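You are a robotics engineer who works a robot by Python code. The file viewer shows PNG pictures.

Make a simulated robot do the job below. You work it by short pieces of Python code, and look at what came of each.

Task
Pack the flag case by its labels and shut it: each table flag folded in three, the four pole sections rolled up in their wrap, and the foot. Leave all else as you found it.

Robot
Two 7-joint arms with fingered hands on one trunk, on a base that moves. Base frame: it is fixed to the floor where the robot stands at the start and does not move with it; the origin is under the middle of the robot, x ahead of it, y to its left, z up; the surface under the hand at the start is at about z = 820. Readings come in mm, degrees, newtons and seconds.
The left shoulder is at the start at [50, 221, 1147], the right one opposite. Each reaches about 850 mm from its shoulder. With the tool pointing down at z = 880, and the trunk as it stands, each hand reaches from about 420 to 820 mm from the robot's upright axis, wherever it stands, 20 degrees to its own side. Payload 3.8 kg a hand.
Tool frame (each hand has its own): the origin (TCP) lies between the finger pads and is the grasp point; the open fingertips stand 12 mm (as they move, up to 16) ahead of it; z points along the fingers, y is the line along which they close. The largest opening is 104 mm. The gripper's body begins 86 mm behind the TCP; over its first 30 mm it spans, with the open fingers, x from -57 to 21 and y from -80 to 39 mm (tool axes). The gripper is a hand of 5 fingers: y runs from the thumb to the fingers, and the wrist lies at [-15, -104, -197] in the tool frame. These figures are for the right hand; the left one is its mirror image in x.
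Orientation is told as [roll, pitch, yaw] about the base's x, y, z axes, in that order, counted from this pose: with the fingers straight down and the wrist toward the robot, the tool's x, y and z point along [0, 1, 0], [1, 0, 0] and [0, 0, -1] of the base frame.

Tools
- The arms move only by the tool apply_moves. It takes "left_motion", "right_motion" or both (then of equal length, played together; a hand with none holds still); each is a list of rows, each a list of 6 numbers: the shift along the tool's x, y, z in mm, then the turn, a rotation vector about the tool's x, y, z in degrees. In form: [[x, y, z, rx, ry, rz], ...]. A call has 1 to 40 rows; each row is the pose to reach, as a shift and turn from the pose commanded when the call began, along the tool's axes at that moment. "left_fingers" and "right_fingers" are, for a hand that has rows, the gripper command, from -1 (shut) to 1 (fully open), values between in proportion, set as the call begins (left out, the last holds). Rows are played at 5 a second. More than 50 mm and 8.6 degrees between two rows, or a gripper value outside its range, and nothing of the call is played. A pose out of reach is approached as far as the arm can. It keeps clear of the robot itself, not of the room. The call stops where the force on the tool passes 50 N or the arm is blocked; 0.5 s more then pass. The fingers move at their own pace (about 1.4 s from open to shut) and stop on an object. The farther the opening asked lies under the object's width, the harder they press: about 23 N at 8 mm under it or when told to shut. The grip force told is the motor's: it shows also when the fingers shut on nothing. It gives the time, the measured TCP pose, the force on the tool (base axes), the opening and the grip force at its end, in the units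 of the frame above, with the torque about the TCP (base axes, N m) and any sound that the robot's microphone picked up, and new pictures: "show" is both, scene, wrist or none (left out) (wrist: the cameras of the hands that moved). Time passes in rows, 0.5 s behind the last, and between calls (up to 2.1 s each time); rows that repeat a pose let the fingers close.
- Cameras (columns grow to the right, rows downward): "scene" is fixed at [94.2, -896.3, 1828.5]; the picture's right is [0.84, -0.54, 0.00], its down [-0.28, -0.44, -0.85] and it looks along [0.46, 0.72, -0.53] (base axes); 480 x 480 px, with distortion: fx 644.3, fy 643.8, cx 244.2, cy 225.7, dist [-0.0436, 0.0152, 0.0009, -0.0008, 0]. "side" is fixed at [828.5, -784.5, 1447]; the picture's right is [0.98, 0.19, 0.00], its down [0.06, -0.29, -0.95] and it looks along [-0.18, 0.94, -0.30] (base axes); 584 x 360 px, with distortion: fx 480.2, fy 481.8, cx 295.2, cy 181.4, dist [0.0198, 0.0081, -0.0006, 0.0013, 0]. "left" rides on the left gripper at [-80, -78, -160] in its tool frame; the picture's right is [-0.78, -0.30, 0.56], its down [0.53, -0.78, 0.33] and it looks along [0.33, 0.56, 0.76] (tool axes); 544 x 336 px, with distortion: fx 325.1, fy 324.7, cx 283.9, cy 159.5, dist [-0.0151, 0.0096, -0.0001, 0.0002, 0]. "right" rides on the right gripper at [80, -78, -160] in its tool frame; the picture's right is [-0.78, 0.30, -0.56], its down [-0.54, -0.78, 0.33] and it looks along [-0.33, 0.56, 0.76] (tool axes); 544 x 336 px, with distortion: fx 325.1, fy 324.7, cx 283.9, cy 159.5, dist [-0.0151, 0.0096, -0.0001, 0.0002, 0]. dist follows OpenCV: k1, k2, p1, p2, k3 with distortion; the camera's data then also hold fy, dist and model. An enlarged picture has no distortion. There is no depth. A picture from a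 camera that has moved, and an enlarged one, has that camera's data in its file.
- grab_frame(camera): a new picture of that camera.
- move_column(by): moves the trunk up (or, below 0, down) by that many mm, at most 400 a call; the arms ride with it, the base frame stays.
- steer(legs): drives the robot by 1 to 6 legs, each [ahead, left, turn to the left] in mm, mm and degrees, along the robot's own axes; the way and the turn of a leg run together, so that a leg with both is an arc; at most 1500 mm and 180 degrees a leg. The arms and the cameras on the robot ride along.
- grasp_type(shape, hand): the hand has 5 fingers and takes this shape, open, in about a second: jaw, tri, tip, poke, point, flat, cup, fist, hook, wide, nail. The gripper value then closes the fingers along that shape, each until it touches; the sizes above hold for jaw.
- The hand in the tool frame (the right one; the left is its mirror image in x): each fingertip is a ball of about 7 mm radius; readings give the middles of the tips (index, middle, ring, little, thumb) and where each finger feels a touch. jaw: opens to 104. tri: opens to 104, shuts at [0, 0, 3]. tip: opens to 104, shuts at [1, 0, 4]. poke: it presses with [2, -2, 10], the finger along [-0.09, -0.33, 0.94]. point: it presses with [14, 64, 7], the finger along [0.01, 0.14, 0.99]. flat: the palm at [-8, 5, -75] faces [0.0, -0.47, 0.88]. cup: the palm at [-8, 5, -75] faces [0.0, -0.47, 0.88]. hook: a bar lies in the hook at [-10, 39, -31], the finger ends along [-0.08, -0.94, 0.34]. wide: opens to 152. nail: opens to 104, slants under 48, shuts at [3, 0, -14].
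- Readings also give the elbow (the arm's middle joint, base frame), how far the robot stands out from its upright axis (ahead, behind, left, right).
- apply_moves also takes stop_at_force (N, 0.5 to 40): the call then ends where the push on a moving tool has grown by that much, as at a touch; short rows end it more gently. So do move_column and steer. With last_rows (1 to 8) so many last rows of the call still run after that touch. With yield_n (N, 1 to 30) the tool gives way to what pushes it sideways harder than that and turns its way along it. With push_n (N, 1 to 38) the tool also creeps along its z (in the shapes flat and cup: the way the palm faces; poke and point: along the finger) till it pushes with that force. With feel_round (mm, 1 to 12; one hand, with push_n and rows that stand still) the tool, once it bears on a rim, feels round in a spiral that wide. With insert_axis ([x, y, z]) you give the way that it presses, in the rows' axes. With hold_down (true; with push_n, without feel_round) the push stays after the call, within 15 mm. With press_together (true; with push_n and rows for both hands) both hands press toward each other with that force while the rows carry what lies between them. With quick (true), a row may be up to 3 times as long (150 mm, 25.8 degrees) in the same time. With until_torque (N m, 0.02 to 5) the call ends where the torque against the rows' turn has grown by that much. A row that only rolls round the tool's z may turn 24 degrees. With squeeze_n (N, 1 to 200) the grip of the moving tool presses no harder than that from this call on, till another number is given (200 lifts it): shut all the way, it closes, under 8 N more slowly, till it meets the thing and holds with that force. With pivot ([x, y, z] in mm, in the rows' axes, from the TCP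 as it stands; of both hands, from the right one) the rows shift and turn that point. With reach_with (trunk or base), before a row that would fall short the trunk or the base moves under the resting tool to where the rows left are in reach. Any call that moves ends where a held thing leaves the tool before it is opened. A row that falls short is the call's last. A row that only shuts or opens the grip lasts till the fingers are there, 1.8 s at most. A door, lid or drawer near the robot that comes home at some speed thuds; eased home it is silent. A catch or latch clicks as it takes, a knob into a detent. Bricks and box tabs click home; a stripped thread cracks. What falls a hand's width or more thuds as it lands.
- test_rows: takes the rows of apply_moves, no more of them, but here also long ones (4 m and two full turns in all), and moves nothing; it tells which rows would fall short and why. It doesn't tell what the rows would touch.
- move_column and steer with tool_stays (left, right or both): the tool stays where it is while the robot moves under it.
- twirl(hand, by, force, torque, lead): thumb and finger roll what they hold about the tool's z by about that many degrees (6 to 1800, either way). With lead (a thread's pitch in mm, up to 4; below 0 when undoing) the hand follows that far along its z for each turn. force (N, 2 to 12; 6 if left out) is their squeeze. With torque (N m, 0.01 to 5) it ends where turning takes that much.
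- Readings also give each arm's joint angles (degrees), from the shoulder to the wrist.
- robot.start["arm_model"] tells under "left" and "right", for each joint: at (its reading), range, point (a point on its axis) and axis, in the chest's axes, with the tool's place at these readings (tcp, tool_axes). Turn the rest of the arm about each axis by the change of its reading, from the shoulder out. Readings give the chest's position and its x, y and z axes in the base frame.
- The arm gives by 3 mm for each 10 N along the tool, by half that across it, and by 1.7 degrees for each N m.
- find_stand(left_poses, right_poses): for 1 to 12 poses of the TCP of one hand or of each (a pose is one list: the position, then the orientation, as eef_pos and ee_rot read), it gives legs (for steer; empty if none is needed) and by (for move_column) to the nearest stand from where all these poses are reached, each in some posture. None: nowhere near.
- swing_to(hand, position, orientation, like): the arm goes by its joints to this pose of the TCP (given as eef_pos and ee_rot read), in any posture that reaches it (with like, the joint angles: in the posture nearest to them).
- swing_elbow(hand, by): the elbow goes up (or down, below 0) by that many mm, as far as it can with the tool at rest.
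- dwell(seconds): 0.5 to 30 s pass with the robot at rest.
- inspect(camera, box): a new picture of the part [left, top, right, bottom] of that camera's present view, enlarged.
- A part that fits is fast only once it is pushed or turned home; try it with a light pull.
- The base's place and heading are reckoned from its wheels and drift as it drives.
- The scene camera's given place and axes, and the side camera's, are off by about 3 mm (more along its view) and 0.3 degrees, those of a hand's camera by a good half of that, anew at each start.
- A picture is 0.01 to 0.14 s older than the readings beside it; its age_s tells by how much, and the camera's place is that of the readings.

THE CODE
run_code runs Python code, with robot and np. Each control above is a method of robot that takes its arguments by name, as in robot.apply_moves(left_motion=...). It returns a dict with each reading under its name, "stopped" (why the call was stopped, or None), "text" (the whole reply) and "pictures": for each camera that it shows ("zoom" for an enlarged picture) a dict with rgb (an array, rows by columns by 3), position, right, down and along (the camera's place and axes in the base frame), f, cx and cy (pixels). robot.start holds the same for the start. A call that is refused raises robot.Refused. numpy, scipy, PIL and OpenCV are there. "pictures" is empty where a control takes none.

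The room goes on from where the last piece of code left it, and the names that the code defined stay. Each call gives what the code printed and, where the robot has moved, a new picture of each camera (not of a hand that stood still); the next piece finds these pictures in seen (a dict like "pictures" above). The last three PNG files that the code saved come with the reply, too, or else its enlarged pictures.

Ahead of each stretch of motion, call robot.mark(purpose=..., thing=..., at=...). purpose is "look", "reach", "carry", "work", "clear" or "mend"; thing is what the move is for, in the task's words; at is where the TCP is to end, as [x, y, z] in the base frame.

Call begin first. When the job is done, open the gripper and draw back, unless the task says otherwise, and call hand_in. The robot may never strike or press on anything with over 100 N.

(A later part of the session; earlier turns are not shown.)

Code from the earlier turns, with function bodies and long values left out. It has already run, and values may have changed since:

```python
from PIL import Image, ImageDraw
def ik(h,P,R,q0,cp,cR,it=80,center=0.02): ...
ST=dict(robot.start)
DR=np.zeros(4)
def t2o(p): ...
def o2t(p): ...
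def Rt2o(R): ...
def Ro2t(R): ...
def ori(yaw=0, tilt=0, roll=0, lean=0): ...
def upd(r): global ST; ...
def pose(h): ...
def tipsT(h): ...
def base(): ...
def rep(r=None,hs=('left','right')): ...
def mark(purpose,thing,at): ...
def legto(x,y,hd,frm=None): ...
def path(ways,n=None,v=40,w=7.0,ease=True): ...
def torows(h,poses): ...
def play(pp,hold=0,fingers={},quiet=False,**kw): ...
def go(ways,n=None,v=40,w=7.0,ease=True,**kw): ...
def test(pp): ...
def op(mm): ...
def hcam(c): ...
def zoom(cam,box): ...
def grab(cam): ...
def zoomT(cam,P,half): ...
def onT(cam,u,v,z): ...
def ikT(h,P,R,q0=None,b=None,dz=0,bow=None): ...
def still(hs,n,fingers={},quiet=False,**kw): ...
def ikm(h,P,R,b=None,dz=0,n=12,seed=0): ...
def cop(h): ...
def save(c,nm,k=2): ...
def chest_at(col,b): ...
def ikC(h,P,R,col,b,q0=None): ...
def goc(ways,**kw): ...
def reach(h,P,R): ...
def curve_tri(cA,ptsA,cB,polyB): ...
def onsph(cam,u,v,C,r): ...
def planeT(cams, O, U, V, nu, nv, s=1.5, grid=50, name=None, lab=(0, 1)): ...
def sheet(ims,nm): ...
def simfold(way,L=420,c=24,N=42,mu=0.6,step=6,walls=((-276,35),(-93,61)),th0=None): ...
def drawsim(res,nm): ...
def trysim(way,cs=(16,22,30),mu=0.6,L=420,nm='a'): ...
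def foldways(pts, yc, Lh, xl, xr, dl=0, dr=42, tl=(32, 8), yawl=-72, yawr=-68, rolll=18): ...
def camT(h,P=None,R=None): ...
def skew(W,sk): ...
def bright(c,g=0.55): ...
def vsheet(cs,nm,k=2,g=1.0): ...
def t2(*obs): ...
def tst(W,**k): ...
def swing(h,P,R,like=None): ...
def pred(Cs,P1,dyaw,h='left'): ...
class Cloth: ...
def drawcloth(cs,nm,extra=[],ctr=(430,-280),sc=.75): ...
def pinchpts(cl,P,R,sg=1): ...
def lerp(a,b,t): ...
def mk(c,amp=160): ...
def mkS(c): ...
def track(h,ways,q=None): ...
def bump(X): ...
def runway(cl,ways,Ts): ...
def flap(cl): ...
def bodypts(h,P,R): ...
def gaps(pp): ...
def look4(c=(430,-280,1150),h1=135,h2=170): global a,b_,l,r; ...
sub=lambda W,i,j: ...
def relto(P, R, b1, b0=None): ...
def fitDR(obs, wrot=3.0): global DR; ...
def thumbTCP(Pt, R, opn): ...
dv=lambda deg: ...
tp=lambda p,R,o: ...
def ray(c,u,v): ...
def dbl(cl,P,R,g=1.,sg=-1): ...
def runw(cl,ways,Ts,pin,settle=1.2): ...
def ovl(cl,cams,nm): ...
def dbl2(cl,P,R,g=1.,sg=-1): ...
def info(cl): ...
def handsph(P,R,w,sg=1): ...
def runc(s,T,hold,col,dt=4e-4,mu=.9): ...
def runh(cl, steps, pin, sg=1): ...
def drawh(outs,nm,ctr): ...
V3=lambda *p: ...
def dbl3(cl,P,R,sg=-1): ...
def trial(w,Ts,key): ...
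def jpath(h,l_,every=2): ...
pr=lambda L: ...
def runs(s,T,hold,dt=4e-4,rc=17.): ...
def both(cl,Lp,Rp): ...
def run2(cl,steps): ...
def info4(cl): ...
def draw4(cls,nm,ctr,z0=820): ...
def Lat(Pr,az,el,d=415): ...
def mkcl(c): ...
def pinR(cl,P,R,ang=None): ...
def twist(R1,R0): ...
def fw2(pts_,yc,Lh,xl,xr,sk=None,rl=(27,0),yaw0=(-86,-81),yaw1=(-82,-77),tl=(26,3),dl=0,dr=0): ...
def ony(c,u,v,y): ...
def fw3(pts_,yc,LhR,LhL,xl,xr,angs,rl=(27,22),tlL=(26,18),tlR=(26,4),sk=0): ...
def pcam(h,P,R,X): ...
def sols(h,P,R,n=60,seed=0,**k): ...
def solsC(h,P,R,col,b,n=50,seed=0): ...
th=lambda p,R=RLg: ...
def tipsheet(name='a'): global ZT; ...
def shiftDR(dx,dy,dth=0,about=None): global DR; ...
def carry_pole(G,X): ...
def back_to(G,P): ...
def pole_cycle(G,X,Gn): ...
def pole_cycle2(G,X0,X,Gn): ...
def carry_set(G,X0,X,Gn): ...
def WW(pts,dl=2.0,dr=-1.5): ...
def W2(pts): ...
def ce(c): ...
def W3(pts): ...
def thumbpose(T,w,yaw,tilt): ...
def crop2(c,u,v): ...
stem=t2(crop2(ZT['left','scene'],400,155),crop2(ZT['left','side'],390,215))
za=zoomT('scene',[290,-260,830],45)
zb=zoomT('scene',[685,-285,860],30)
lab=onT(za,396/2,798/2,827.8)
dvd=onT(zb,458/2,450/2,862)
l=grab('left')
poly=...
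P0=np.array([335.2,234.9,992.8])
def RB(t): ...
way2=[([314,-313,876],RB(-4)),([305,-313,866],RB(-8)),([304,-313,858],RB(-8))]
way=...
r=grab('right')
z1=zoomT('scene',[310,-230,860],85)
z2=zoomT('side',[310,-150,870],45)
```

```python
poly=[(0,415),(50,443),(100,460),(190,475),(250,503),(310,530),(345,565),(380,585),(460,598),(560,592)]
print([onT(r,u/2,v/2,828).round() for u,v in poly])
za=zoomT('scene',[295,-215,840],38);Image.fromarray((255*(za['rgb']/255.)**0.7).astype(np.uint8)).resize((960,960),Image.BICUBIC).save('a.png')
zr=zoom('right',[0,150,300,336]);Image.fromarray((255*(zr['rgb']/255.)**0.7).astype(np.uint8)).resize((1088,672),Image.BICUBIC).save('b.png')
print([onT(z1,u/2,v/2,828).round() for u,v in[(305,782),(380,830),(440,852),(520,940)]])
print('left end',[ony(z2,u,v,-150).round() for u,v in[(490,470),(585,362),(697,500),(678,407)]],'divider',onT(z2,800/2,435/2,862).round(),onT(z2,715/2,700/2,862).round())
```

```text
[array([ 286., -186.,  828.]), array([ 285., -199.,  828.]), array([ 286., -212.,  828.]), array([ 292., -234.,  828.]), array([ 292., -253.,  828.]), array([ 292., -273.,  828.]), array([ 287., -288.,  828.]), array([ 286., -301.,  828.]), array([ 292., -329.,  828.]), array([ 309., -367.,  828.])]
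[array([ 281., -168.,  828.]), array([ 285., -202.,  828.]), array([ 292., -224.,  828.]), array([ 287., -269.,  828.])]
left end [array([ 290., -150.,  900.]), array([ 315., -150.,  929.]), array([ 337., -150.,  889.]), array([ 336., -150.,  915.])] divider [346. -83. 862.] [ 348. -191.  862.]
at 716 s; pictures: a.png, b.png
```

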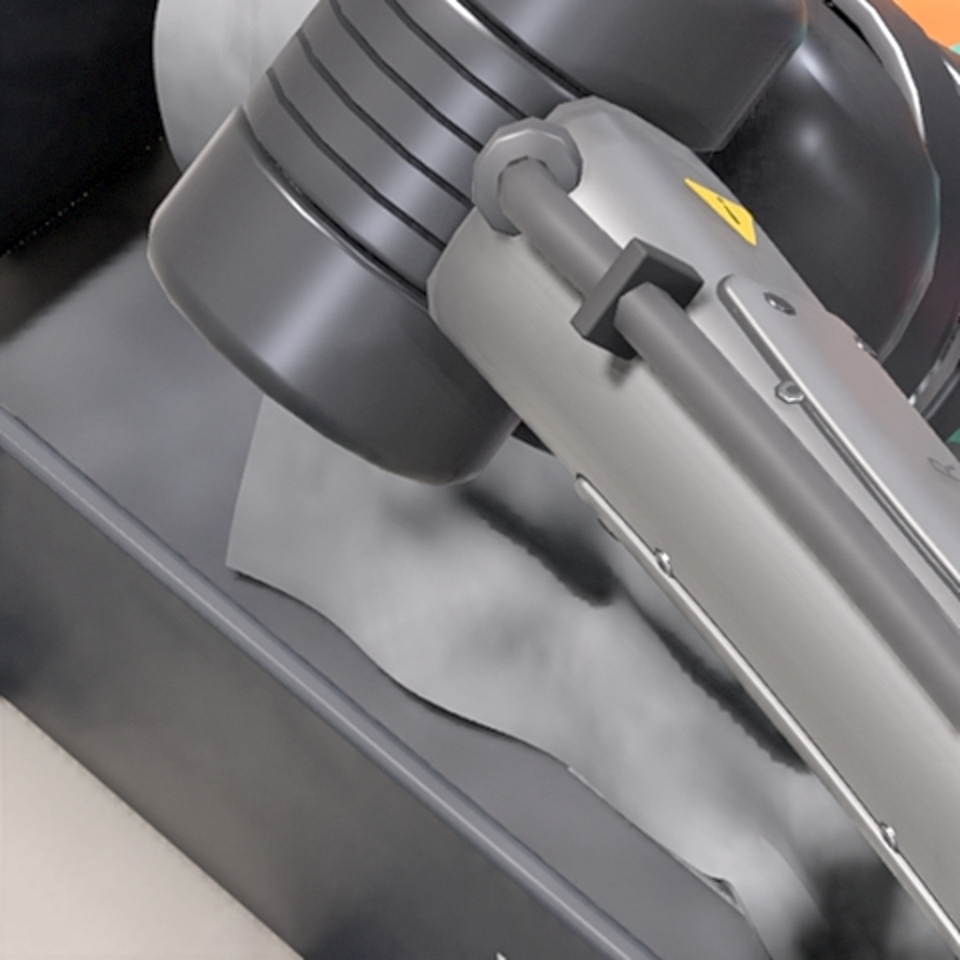

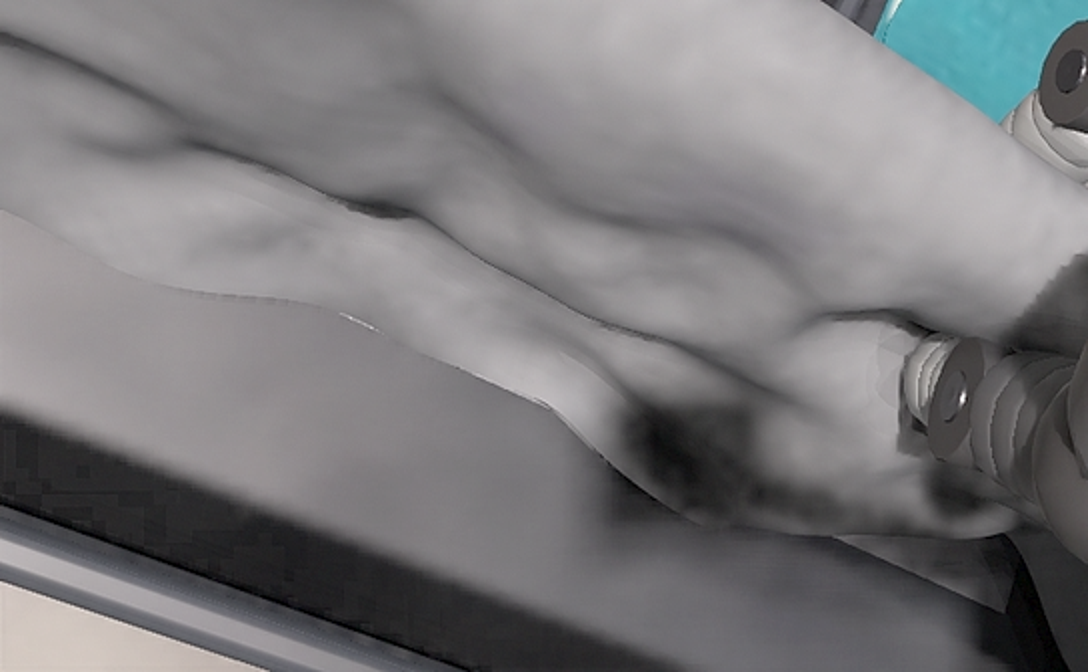

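```python
mark('carry','pole sections in their wrap',[312,-313,889])
way=[([331,-313,905],RB(6)),([337,-313,918],RB(18)),([341,-313,911],RB(26)),([340,-313,899],RB(26)),([328,-313,895],RB(25)),([312,-313,889],RB(21))]
r_=goc({'right':way},v=8,w=5)
print(ST['right_wrist_torque'])
r=grab('right');Image.fromarray((255*(r['rgb']/255.)**0.7).astype(np.uint8)).resize((1088,672),Image.BICUBIC).save('c.png')
za=zoomT('scene',[295,-215,850],50);Image.fromarray((255*(za['rgb']/255.)**0.7).astype(np.uint8)).resize((960,960),Image.BICUBIC).save('a.png')
z2=zoomT('side',[310,-150,870],45);save(z2,'b',2)
```

```text
| left_touch: [[-6.6, 11.7, 3.5], [8.0, 14.9, 3.9], -, -, [1.0, -9.9, 2.7]]
  | right joints allow a turn about the tool's z of: [80.0, -80.0]
right P [ 311.8 -313.2  890.7] rpy [  0.1 -21.3  -1.1] F [0.9, 0.6, -2.8] w 1.5 g 15.8 q [85, 39, -105, 125, 10, -84, 102]
base [-171.5 -260.7    0.6] chest [-166.8 -262.1 1180.6] bow 6.4 t 719.2
[-0.05, 0.05, -0.04]
at 719 s; pictures: scene, right, side, c.png, a.png, b.png
```

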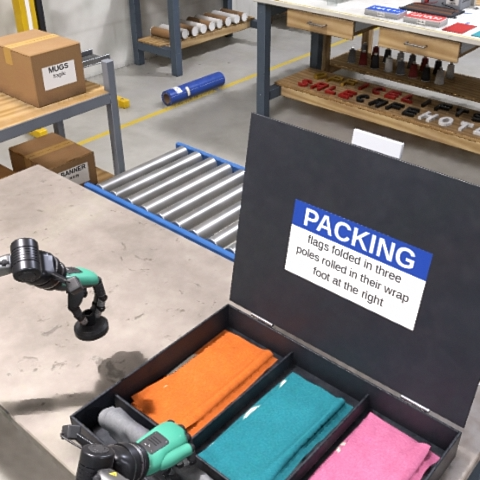

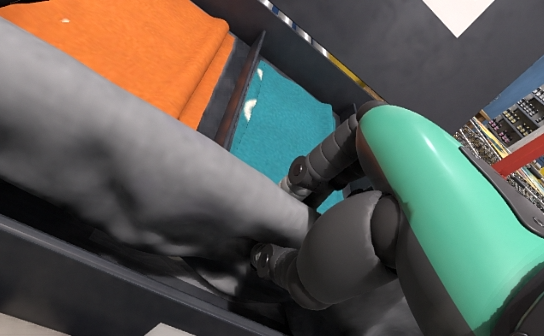

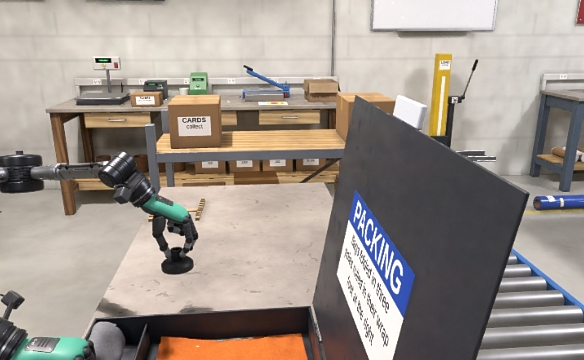

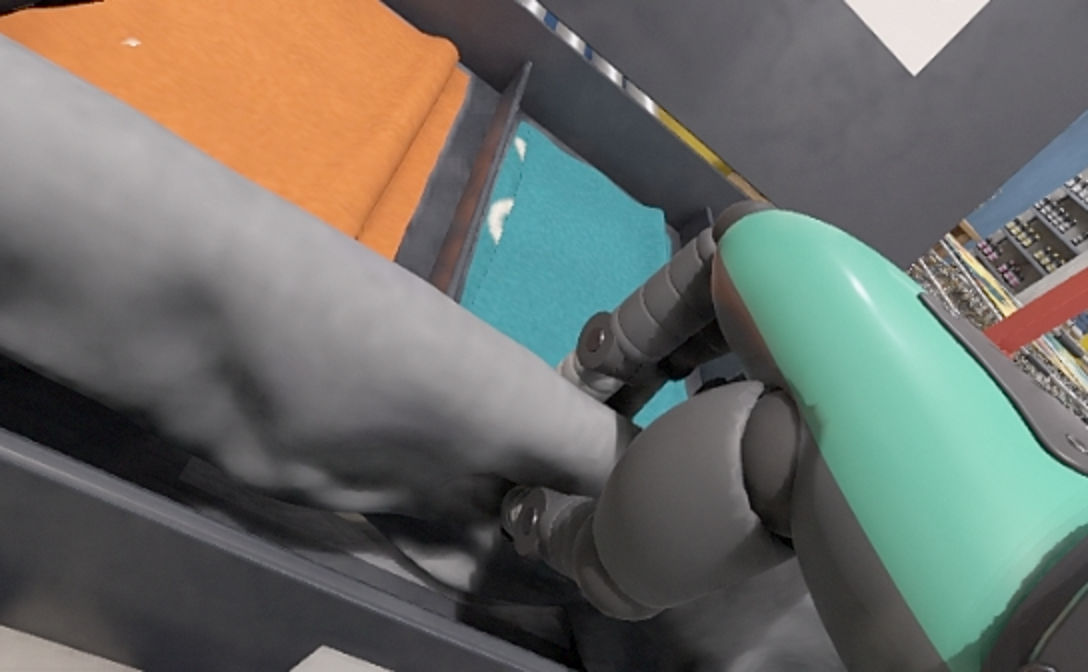

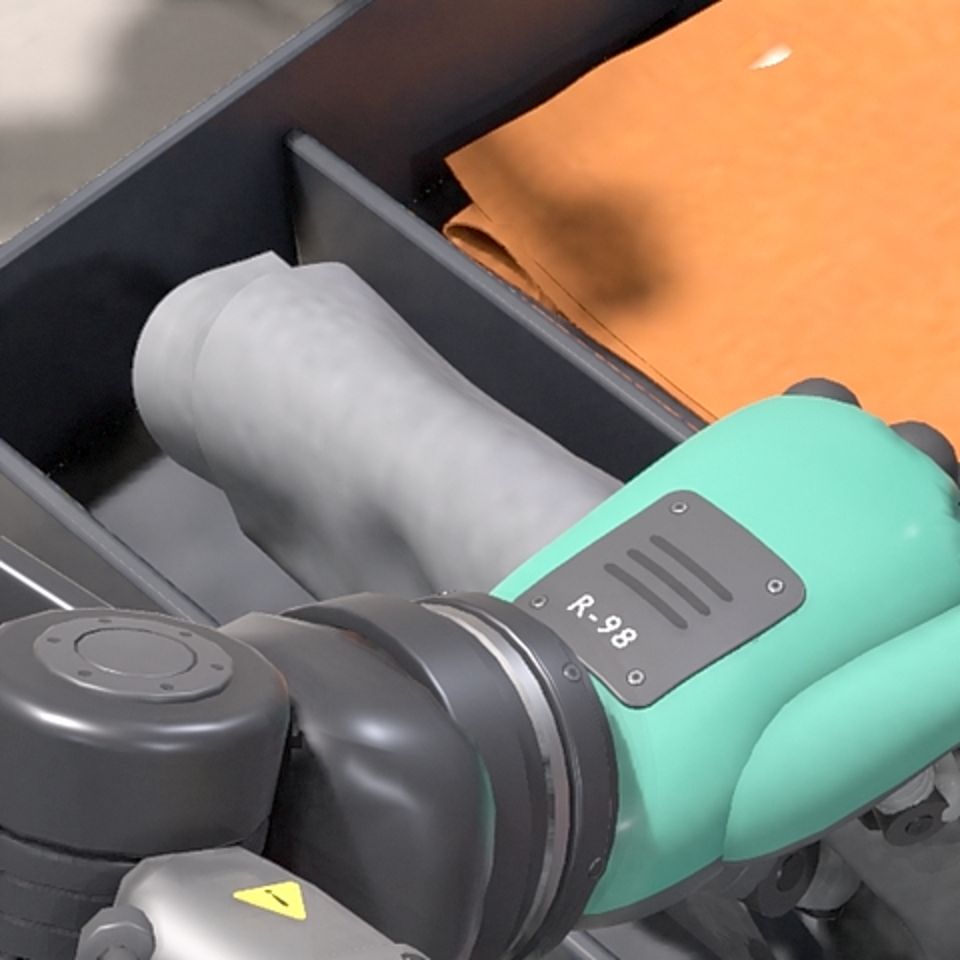

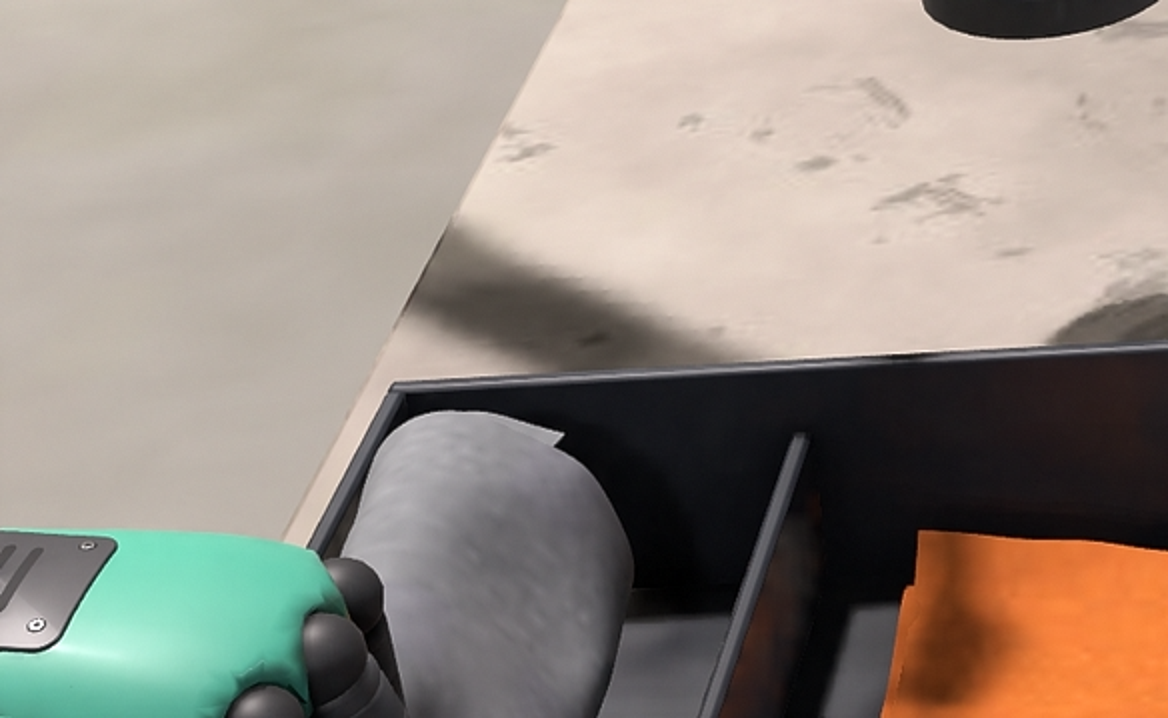

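```python
mark('carry','pole sections in their wrap',[303,-313,860])
def RB2(t): return ori(-2.2,t,0)
way=[([302,-313,881],RB2(12)),([300,-313,870],RB2(4)),([303,-313,860],RB2(0))]
r_=goc({'right':way},v=6,w=4,hold=2,stop_at_force=7)
print(ST['right_wrist_torque'],tipsT('right')[[0,1,4]])
r=grab('right');Image.fromarray((255*(r['rgb']/255.)**0.7).astype(np.uint8)).resize((1088,672),Image.BICUBIC).save('c.png')
za=zoomT('scene',[295,-215,850],50);Image.fromarray((255*(za['rgb']/255.)**0.7).astype(np.uint8)).resize((960,960),Image.BICUBIC).save('a.png')
z2=zoomT('side',[310,-150,870],45);save(z2,'b',2)
```

```text
| left_mean force: [-0.48, -0.14, -5.09]
  | left_touch: [[-6.0, 11.3, 2.5], [6.2, 13.1, 3.5], -, -, [0.9, -10.0, 2.6]]
  | right_mean force: [-0.07, 0.04, -1.7]
  | right joints allow a turn about the tool's z of: [100.0, -230.0]
right P [ 304.9 -314.5  860.6] rpy [-0.1  0.2 -2.1] F [0.2, 1.1, -1.2] w 1.5 g 15.9 q [85, 38, -99, 116, 37, -78, 90]
base [-171.5 -260.7    0.6] chest [-166.7 -262.1 1180.5] bow 6.4 t 721.7
[-0.02, -0.03, 0.02] [[ 305.3 -306.6  858.2]
 [ 303.2 -323.8  856.6]
 [ 282.8 -314.5  858.1]]
at 722 s; pictures: scene, right, side, c.png, a.png, b.png
```

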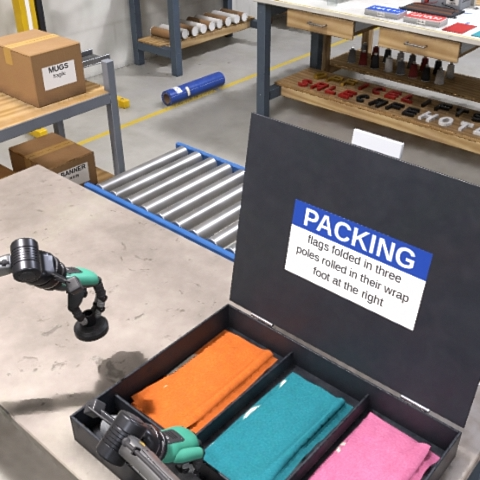

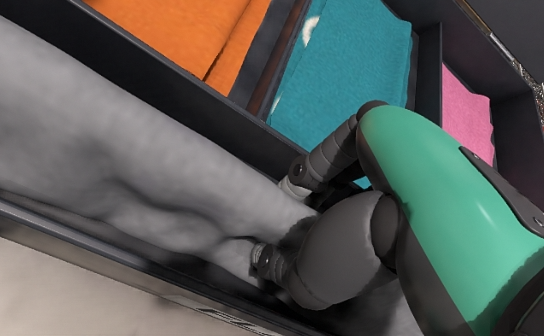

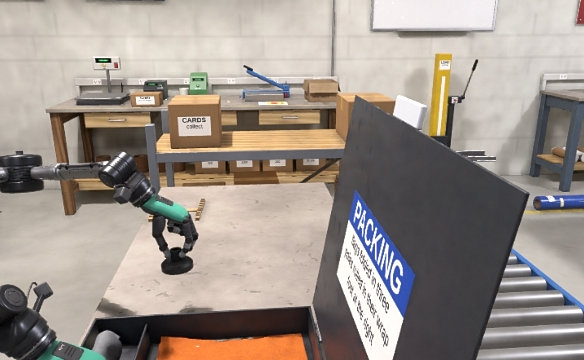

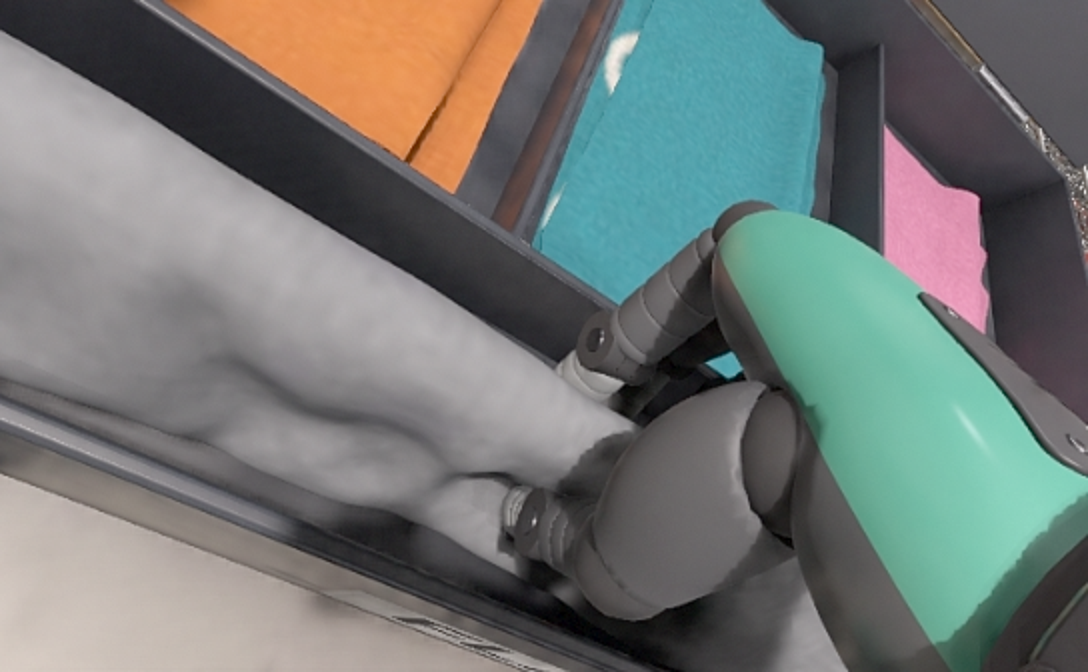

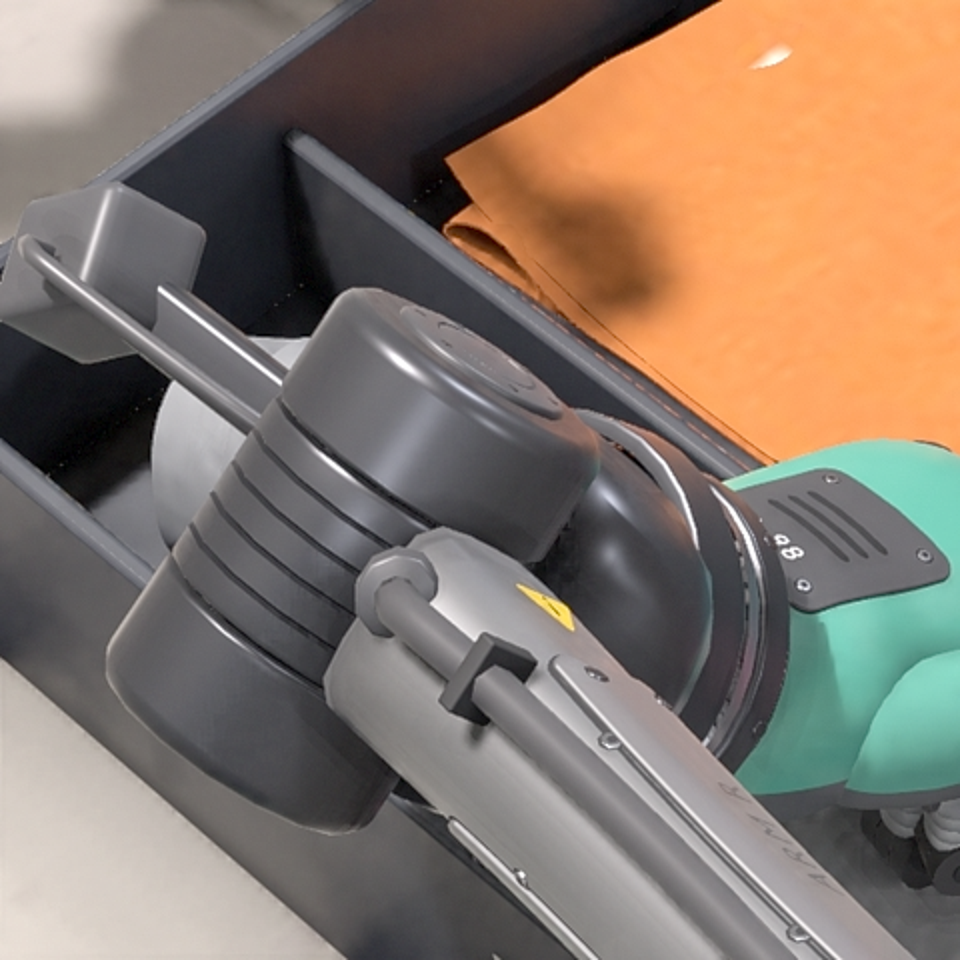

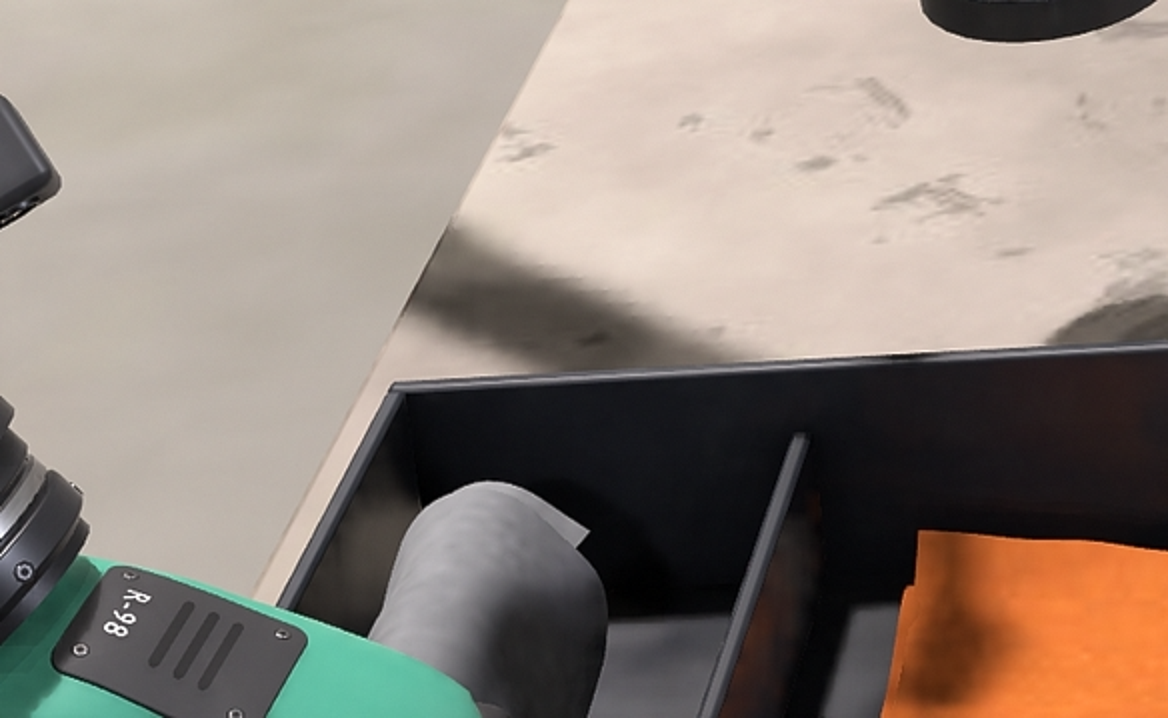

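```python
res=upd(robot.apply_moves(right_motion=[[0,0,1.5,0,0,0],[0,0,3,0,0,0],[0,0,4.5,0,0,0],[0,0,5.5,0,0,0],[0,0,5.5,0,0,0]],stop_at_force=3));rep(res,['right'])
mark('clear','pole sections in their wrap',[305,-314,935])
res=still(['right'],3,fingers={'right':op(20)})
print(tipsT('right')[[0,1,4]])
r=grab('right');Image.fromarray((255*(r['rgb']/255.)**0.7).astype(np.uint8)).resize((1088,672),Image.BICUBIC).save('c.png')
z2=zoomT('side',[310,-150,870],45);save(z2,'b',2)
```

```text
| left_touch: [[-6.1, 11.0, 3.3], [5.8, 14.3, 3.5], -, -, [0.4, -11.2, 2.6]]
  | right joints allow a turn about the tool's z of: [100.0, -230.0]
right P [ 302.8 -312.9  856. ] rpy [-0.2  0.1 -2.1] F [0.3, 0.1, 1.3] w 1.6 g 15.9 q [85, 38, -99, 116, 37, -77, 90]
base [-171.5 -260.7    0.6] chest [-167.  -262.  1180.6] bow 6.4 t 723.0
  | left_mean force: [0.04, -0.15, -4.82]
  | left_touch: [[-5.3, 12.4, 3.7], [6.8, 13.6, 3.3], -, -, [-2.2, -9.9, 3.1]]
  | right_mean force: [-0.7, 0.07, 1.08]
  | right_touch: [-, [-7.8, 47.0, -15.2], -, -, -]
  | right joints allow a turn about the tool's z of: [100.0, -230.0]
right P [ 303.4 -314.8  854. ] rpy [-0.1  0.1 -2.1] F [-0.1, -0.3, 2.8] w 20.3 g 3.9 q [85, 38, -99, 116, 37, -77, 90]
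base [-171.5 -260.7    0.6] chest [-167.1 -262.1 1180.6] bow 6.4 t 724.8
[[ 322.9 -307.5  850.9]
 [ 320.3 -324.4  850.8]
 [ 291.3 -314.3  851.9]]
at 725 s; pictures: scene, right, side, c.png, b.png
```

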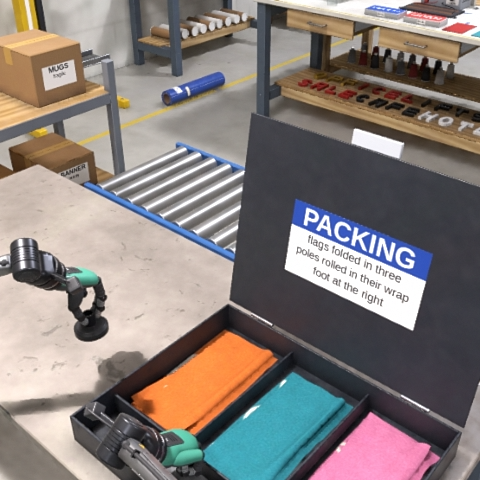

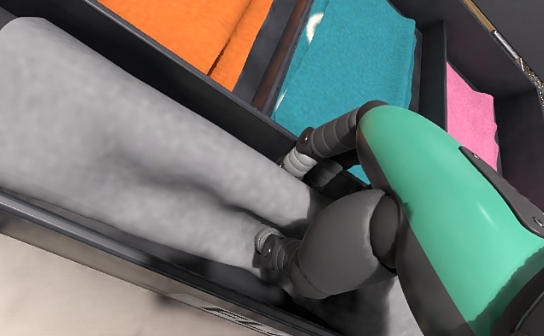

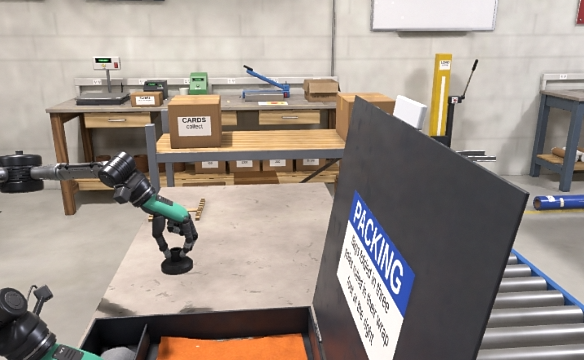

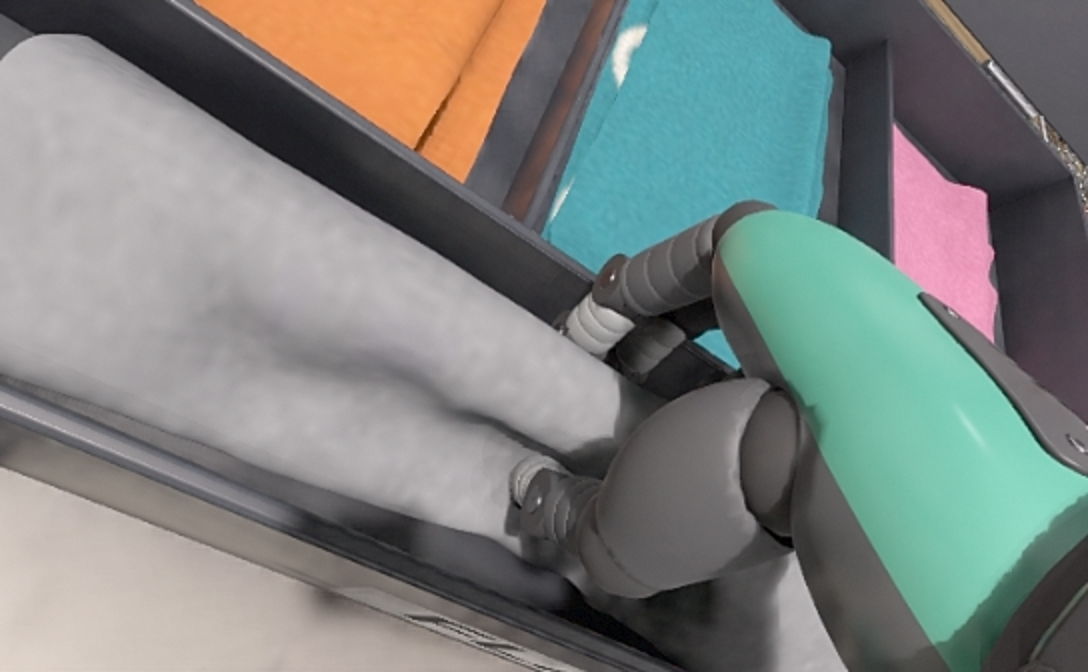

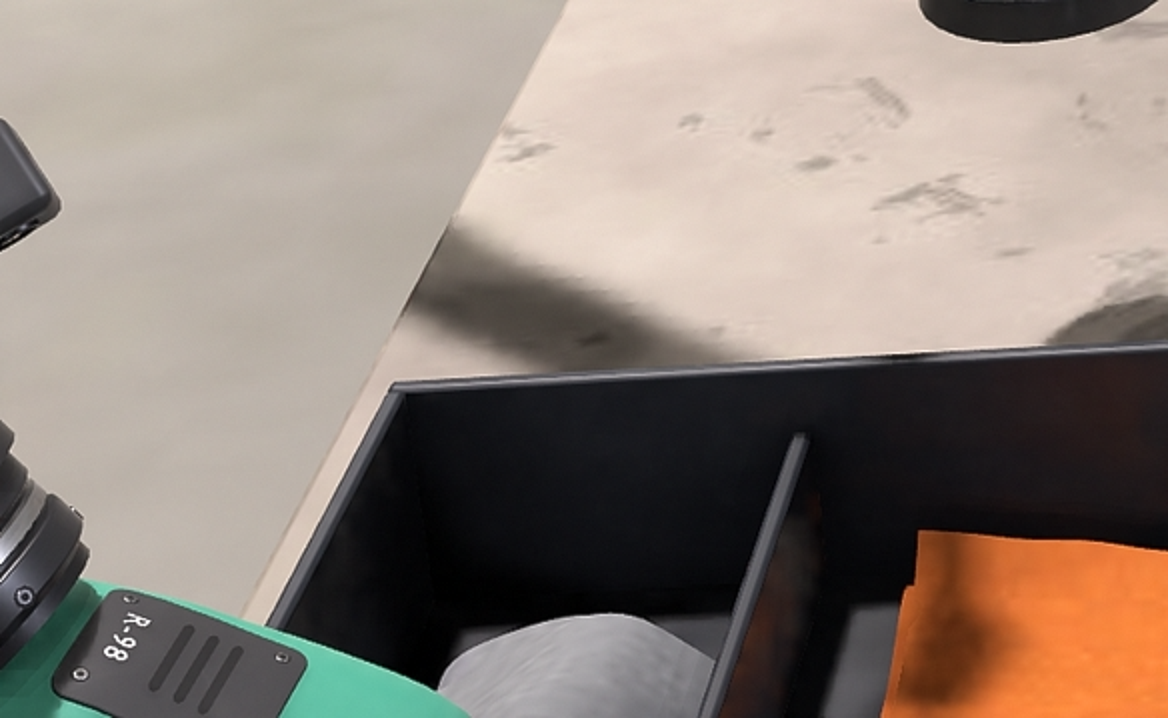

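```python
r_=goc({'right':[([299,-314,858],RB2(1)),([297,-314,863],RB2(2))]},n=2,ease=False,quiet=True)
r_=goc({'right':[([297,-314,870],RB2(2)),([299,-314,900],RB2(1)),([305,-330,945],RB2(0))]},n=9,fingers={'right':op(34)})
r=grab('right');Image.fromarray((255*(r['rgb']/255.)**0.7).astype(np.uint8)).resize((1088,672),Image.BICUBIC).save('c.png')
za=zoomT('scene',[295,-215,850],60);Image.fromarray((255*(za['rgb']/255.)**0.7).astype(np.uint8)).resize((960,960),Image.BICUBIC).save('a.png')
z2=zoomT('side',[310,-150,870],45);save(z2,'b',2)
```

```text
| left_touch: [[-6.3, 12.1, 3.8], [6.8, 15.5, 3.3], -, -, [1.6, -10.5, 3.3]]
  | right joints allow a turn about the tool's z of: [100.0, -230.0]
right P [ 306.3 -330.6  945.5] rpy [ 0.3 -0.5 -2.1] F [-0.3, -0.4, -0.4] w 32.3 g 0.0 q [92, 43, -92, 122, 48, -83, 85]
base [-171.5 -260.7    0.6] chest [-167.  -261.5 1180.1] bow 6.4 t 727.9
at 728 s; pictures: scene, right, side, c.png, a.png, b.png
```

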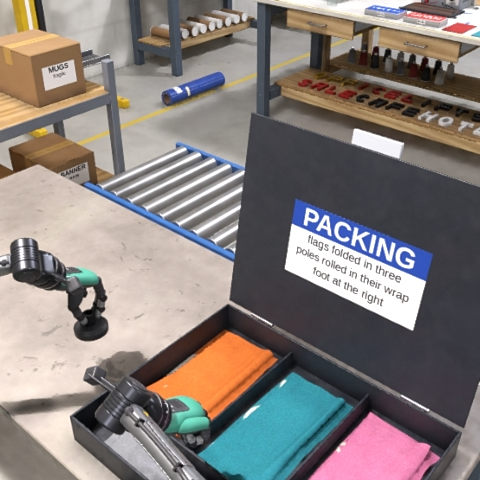

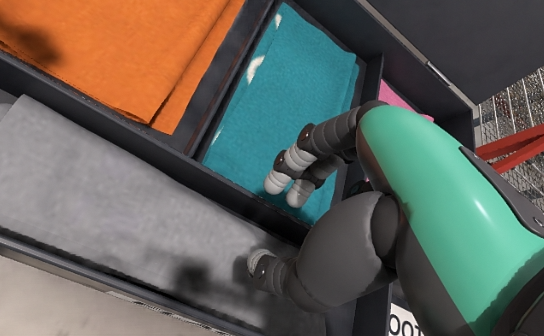

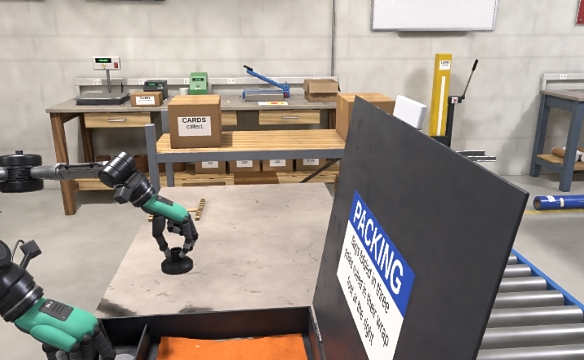

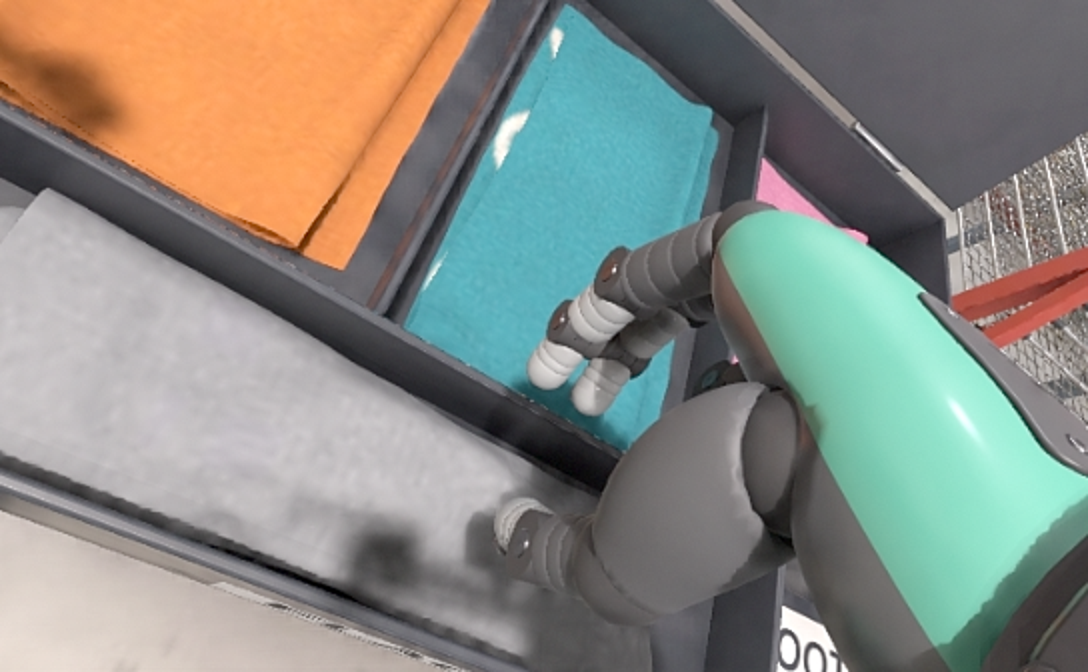

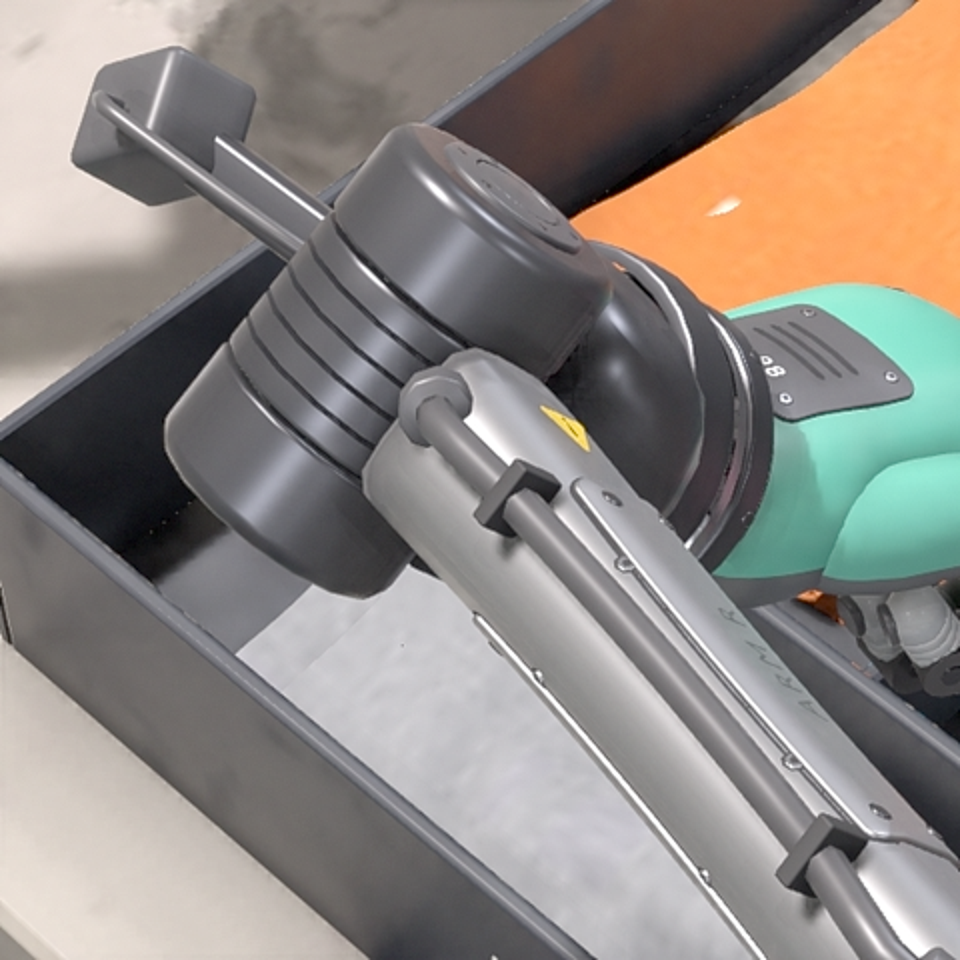

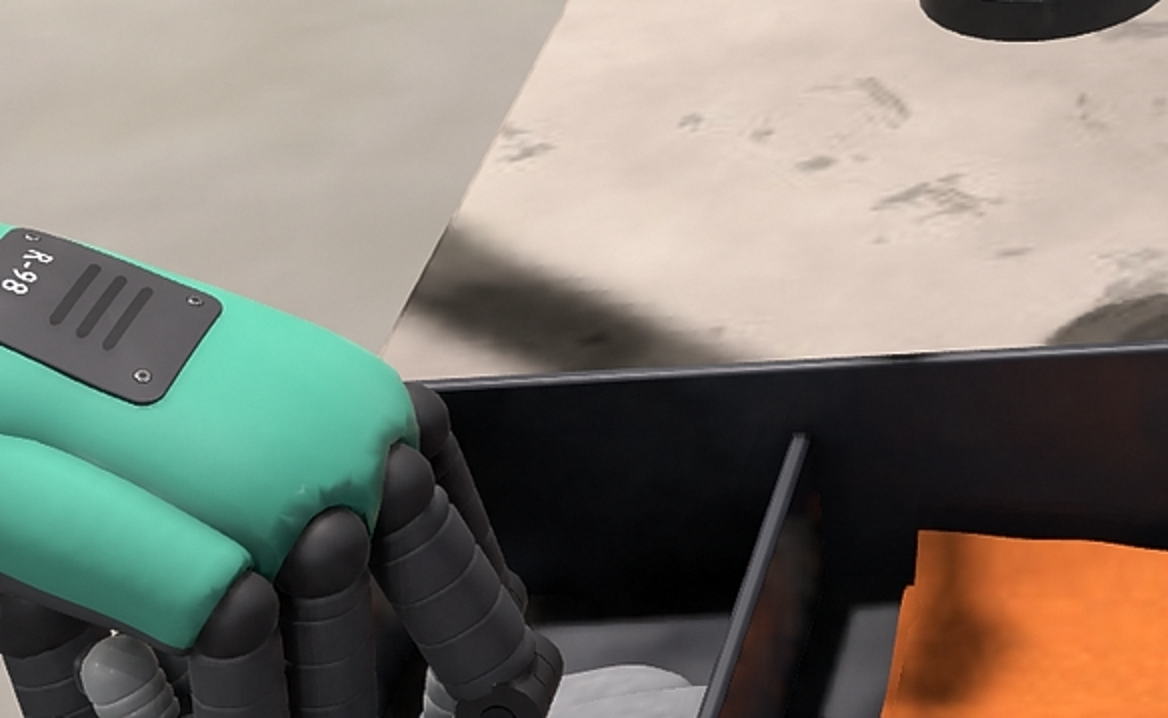

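```python
zs=zoomT('scene',[779,-375,1345],45);save(zs,'a',2)
zd=zoomT('side',[779,-375,1345],40);save(zd,'b',2)
print([ (j['range']) for j in robot.start['arm_model']['left']['joints']] if 'joints' in robot.start['arm_model']['left'] else robot.start['arm_model']['left'].keys())
print([x for x in res['text'].split('\n') if x.startswith(('trunk','stands'))])
```

```text
dict_keys(['at', 'range', 'point', 'axis', 'slides', 'tcp', 'tool_axes'])
['trunk travel left (down, up): [-253.0, 204.0]', 'stands out: [625.0, 341.0, 544.0, 439.0]']
at 728 s; pictures: a.png, b.png
```

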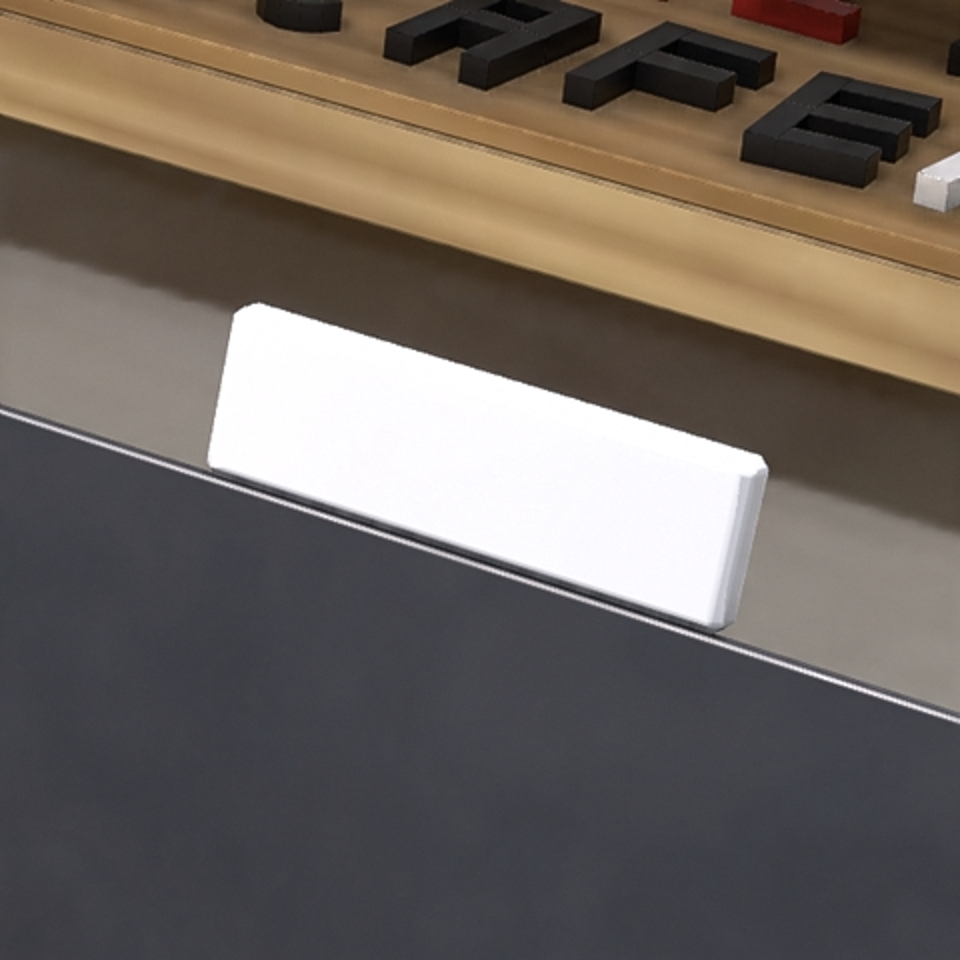

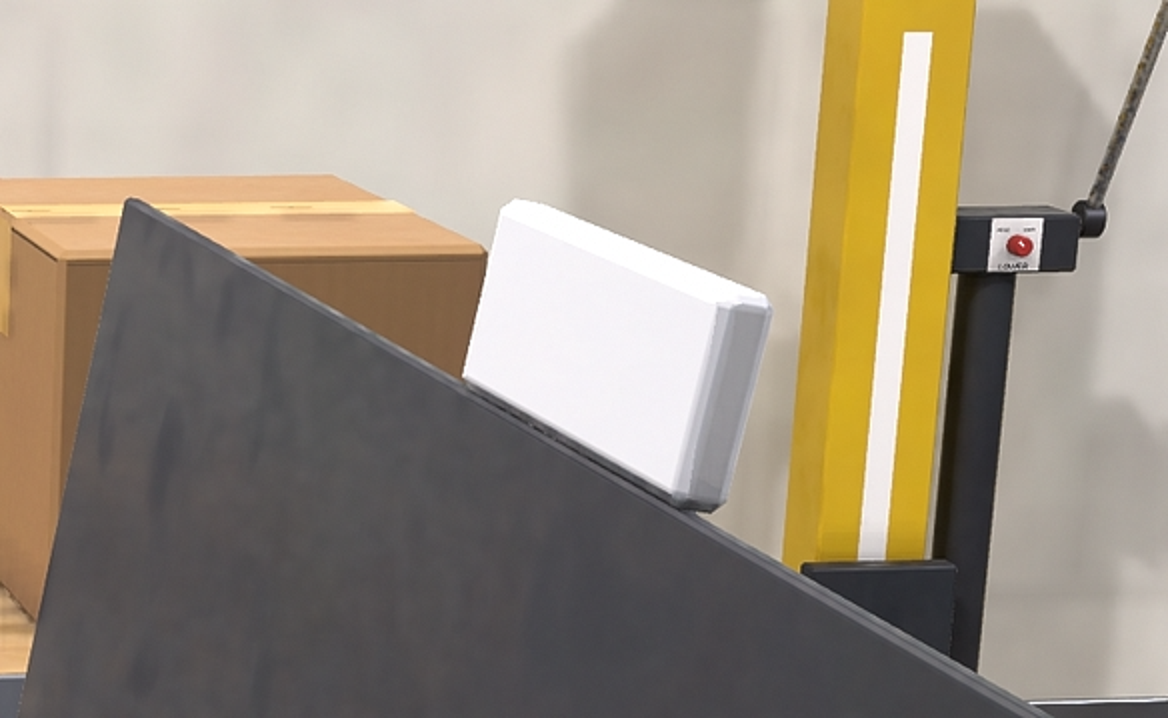

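```python
for nm,a,b in[('inner top right',(740,477),(718,304)),('inner bottom right',(708,622),(672,492)),('inner top left',(236,315),(502,210)),('inner bottom left',(208,463),(463,376)),('outer top right',(768,467),(772,308)),('outer bottom right',(736,620),(725,502))]:
    print(nm,t2((zs,*a),(zd,*b)))
print(robot.start['arm_model']['left']['range'])
h1=zoomT('scene',[700,-150,890],22);save(h1,'a',2)
h2=zoomT('side',[700,-130,890],22);save(h2,'b',2)
h3=zoomT('scene',[700,-580,890],30);save(h3,'c',2)
```

```text
inner top right (array([ 780.5, -419.5, 1359.9]), [0.3, 0.3])
inner bottom right (array([ 776.4, -419.5, 1334.9]), [0.6, 0.6])
inner top left (array([ 780.5, -322.2, 1360.4]), [0.7, 0.7])
inner bottom left (array([ 775.8, -322.4, 1334.5]), [0.6, 0.6])
outer top right (array([ 787.6, -420.7, 1359.6]), [0.3, 0.3])
outer bottom right (array([ 783.1, -421.1, 1333.5]), [0.4, 0.4])
[[-66.0, 170.0], [-23.0, 147.0], [-147.0, 147.0], [2.0, 144.0], [-164.0, 164.0], [-115.0, 115.0], [-172.0, 172.0]]
at 728 s; pictures: a.png, b.png, c.png
```

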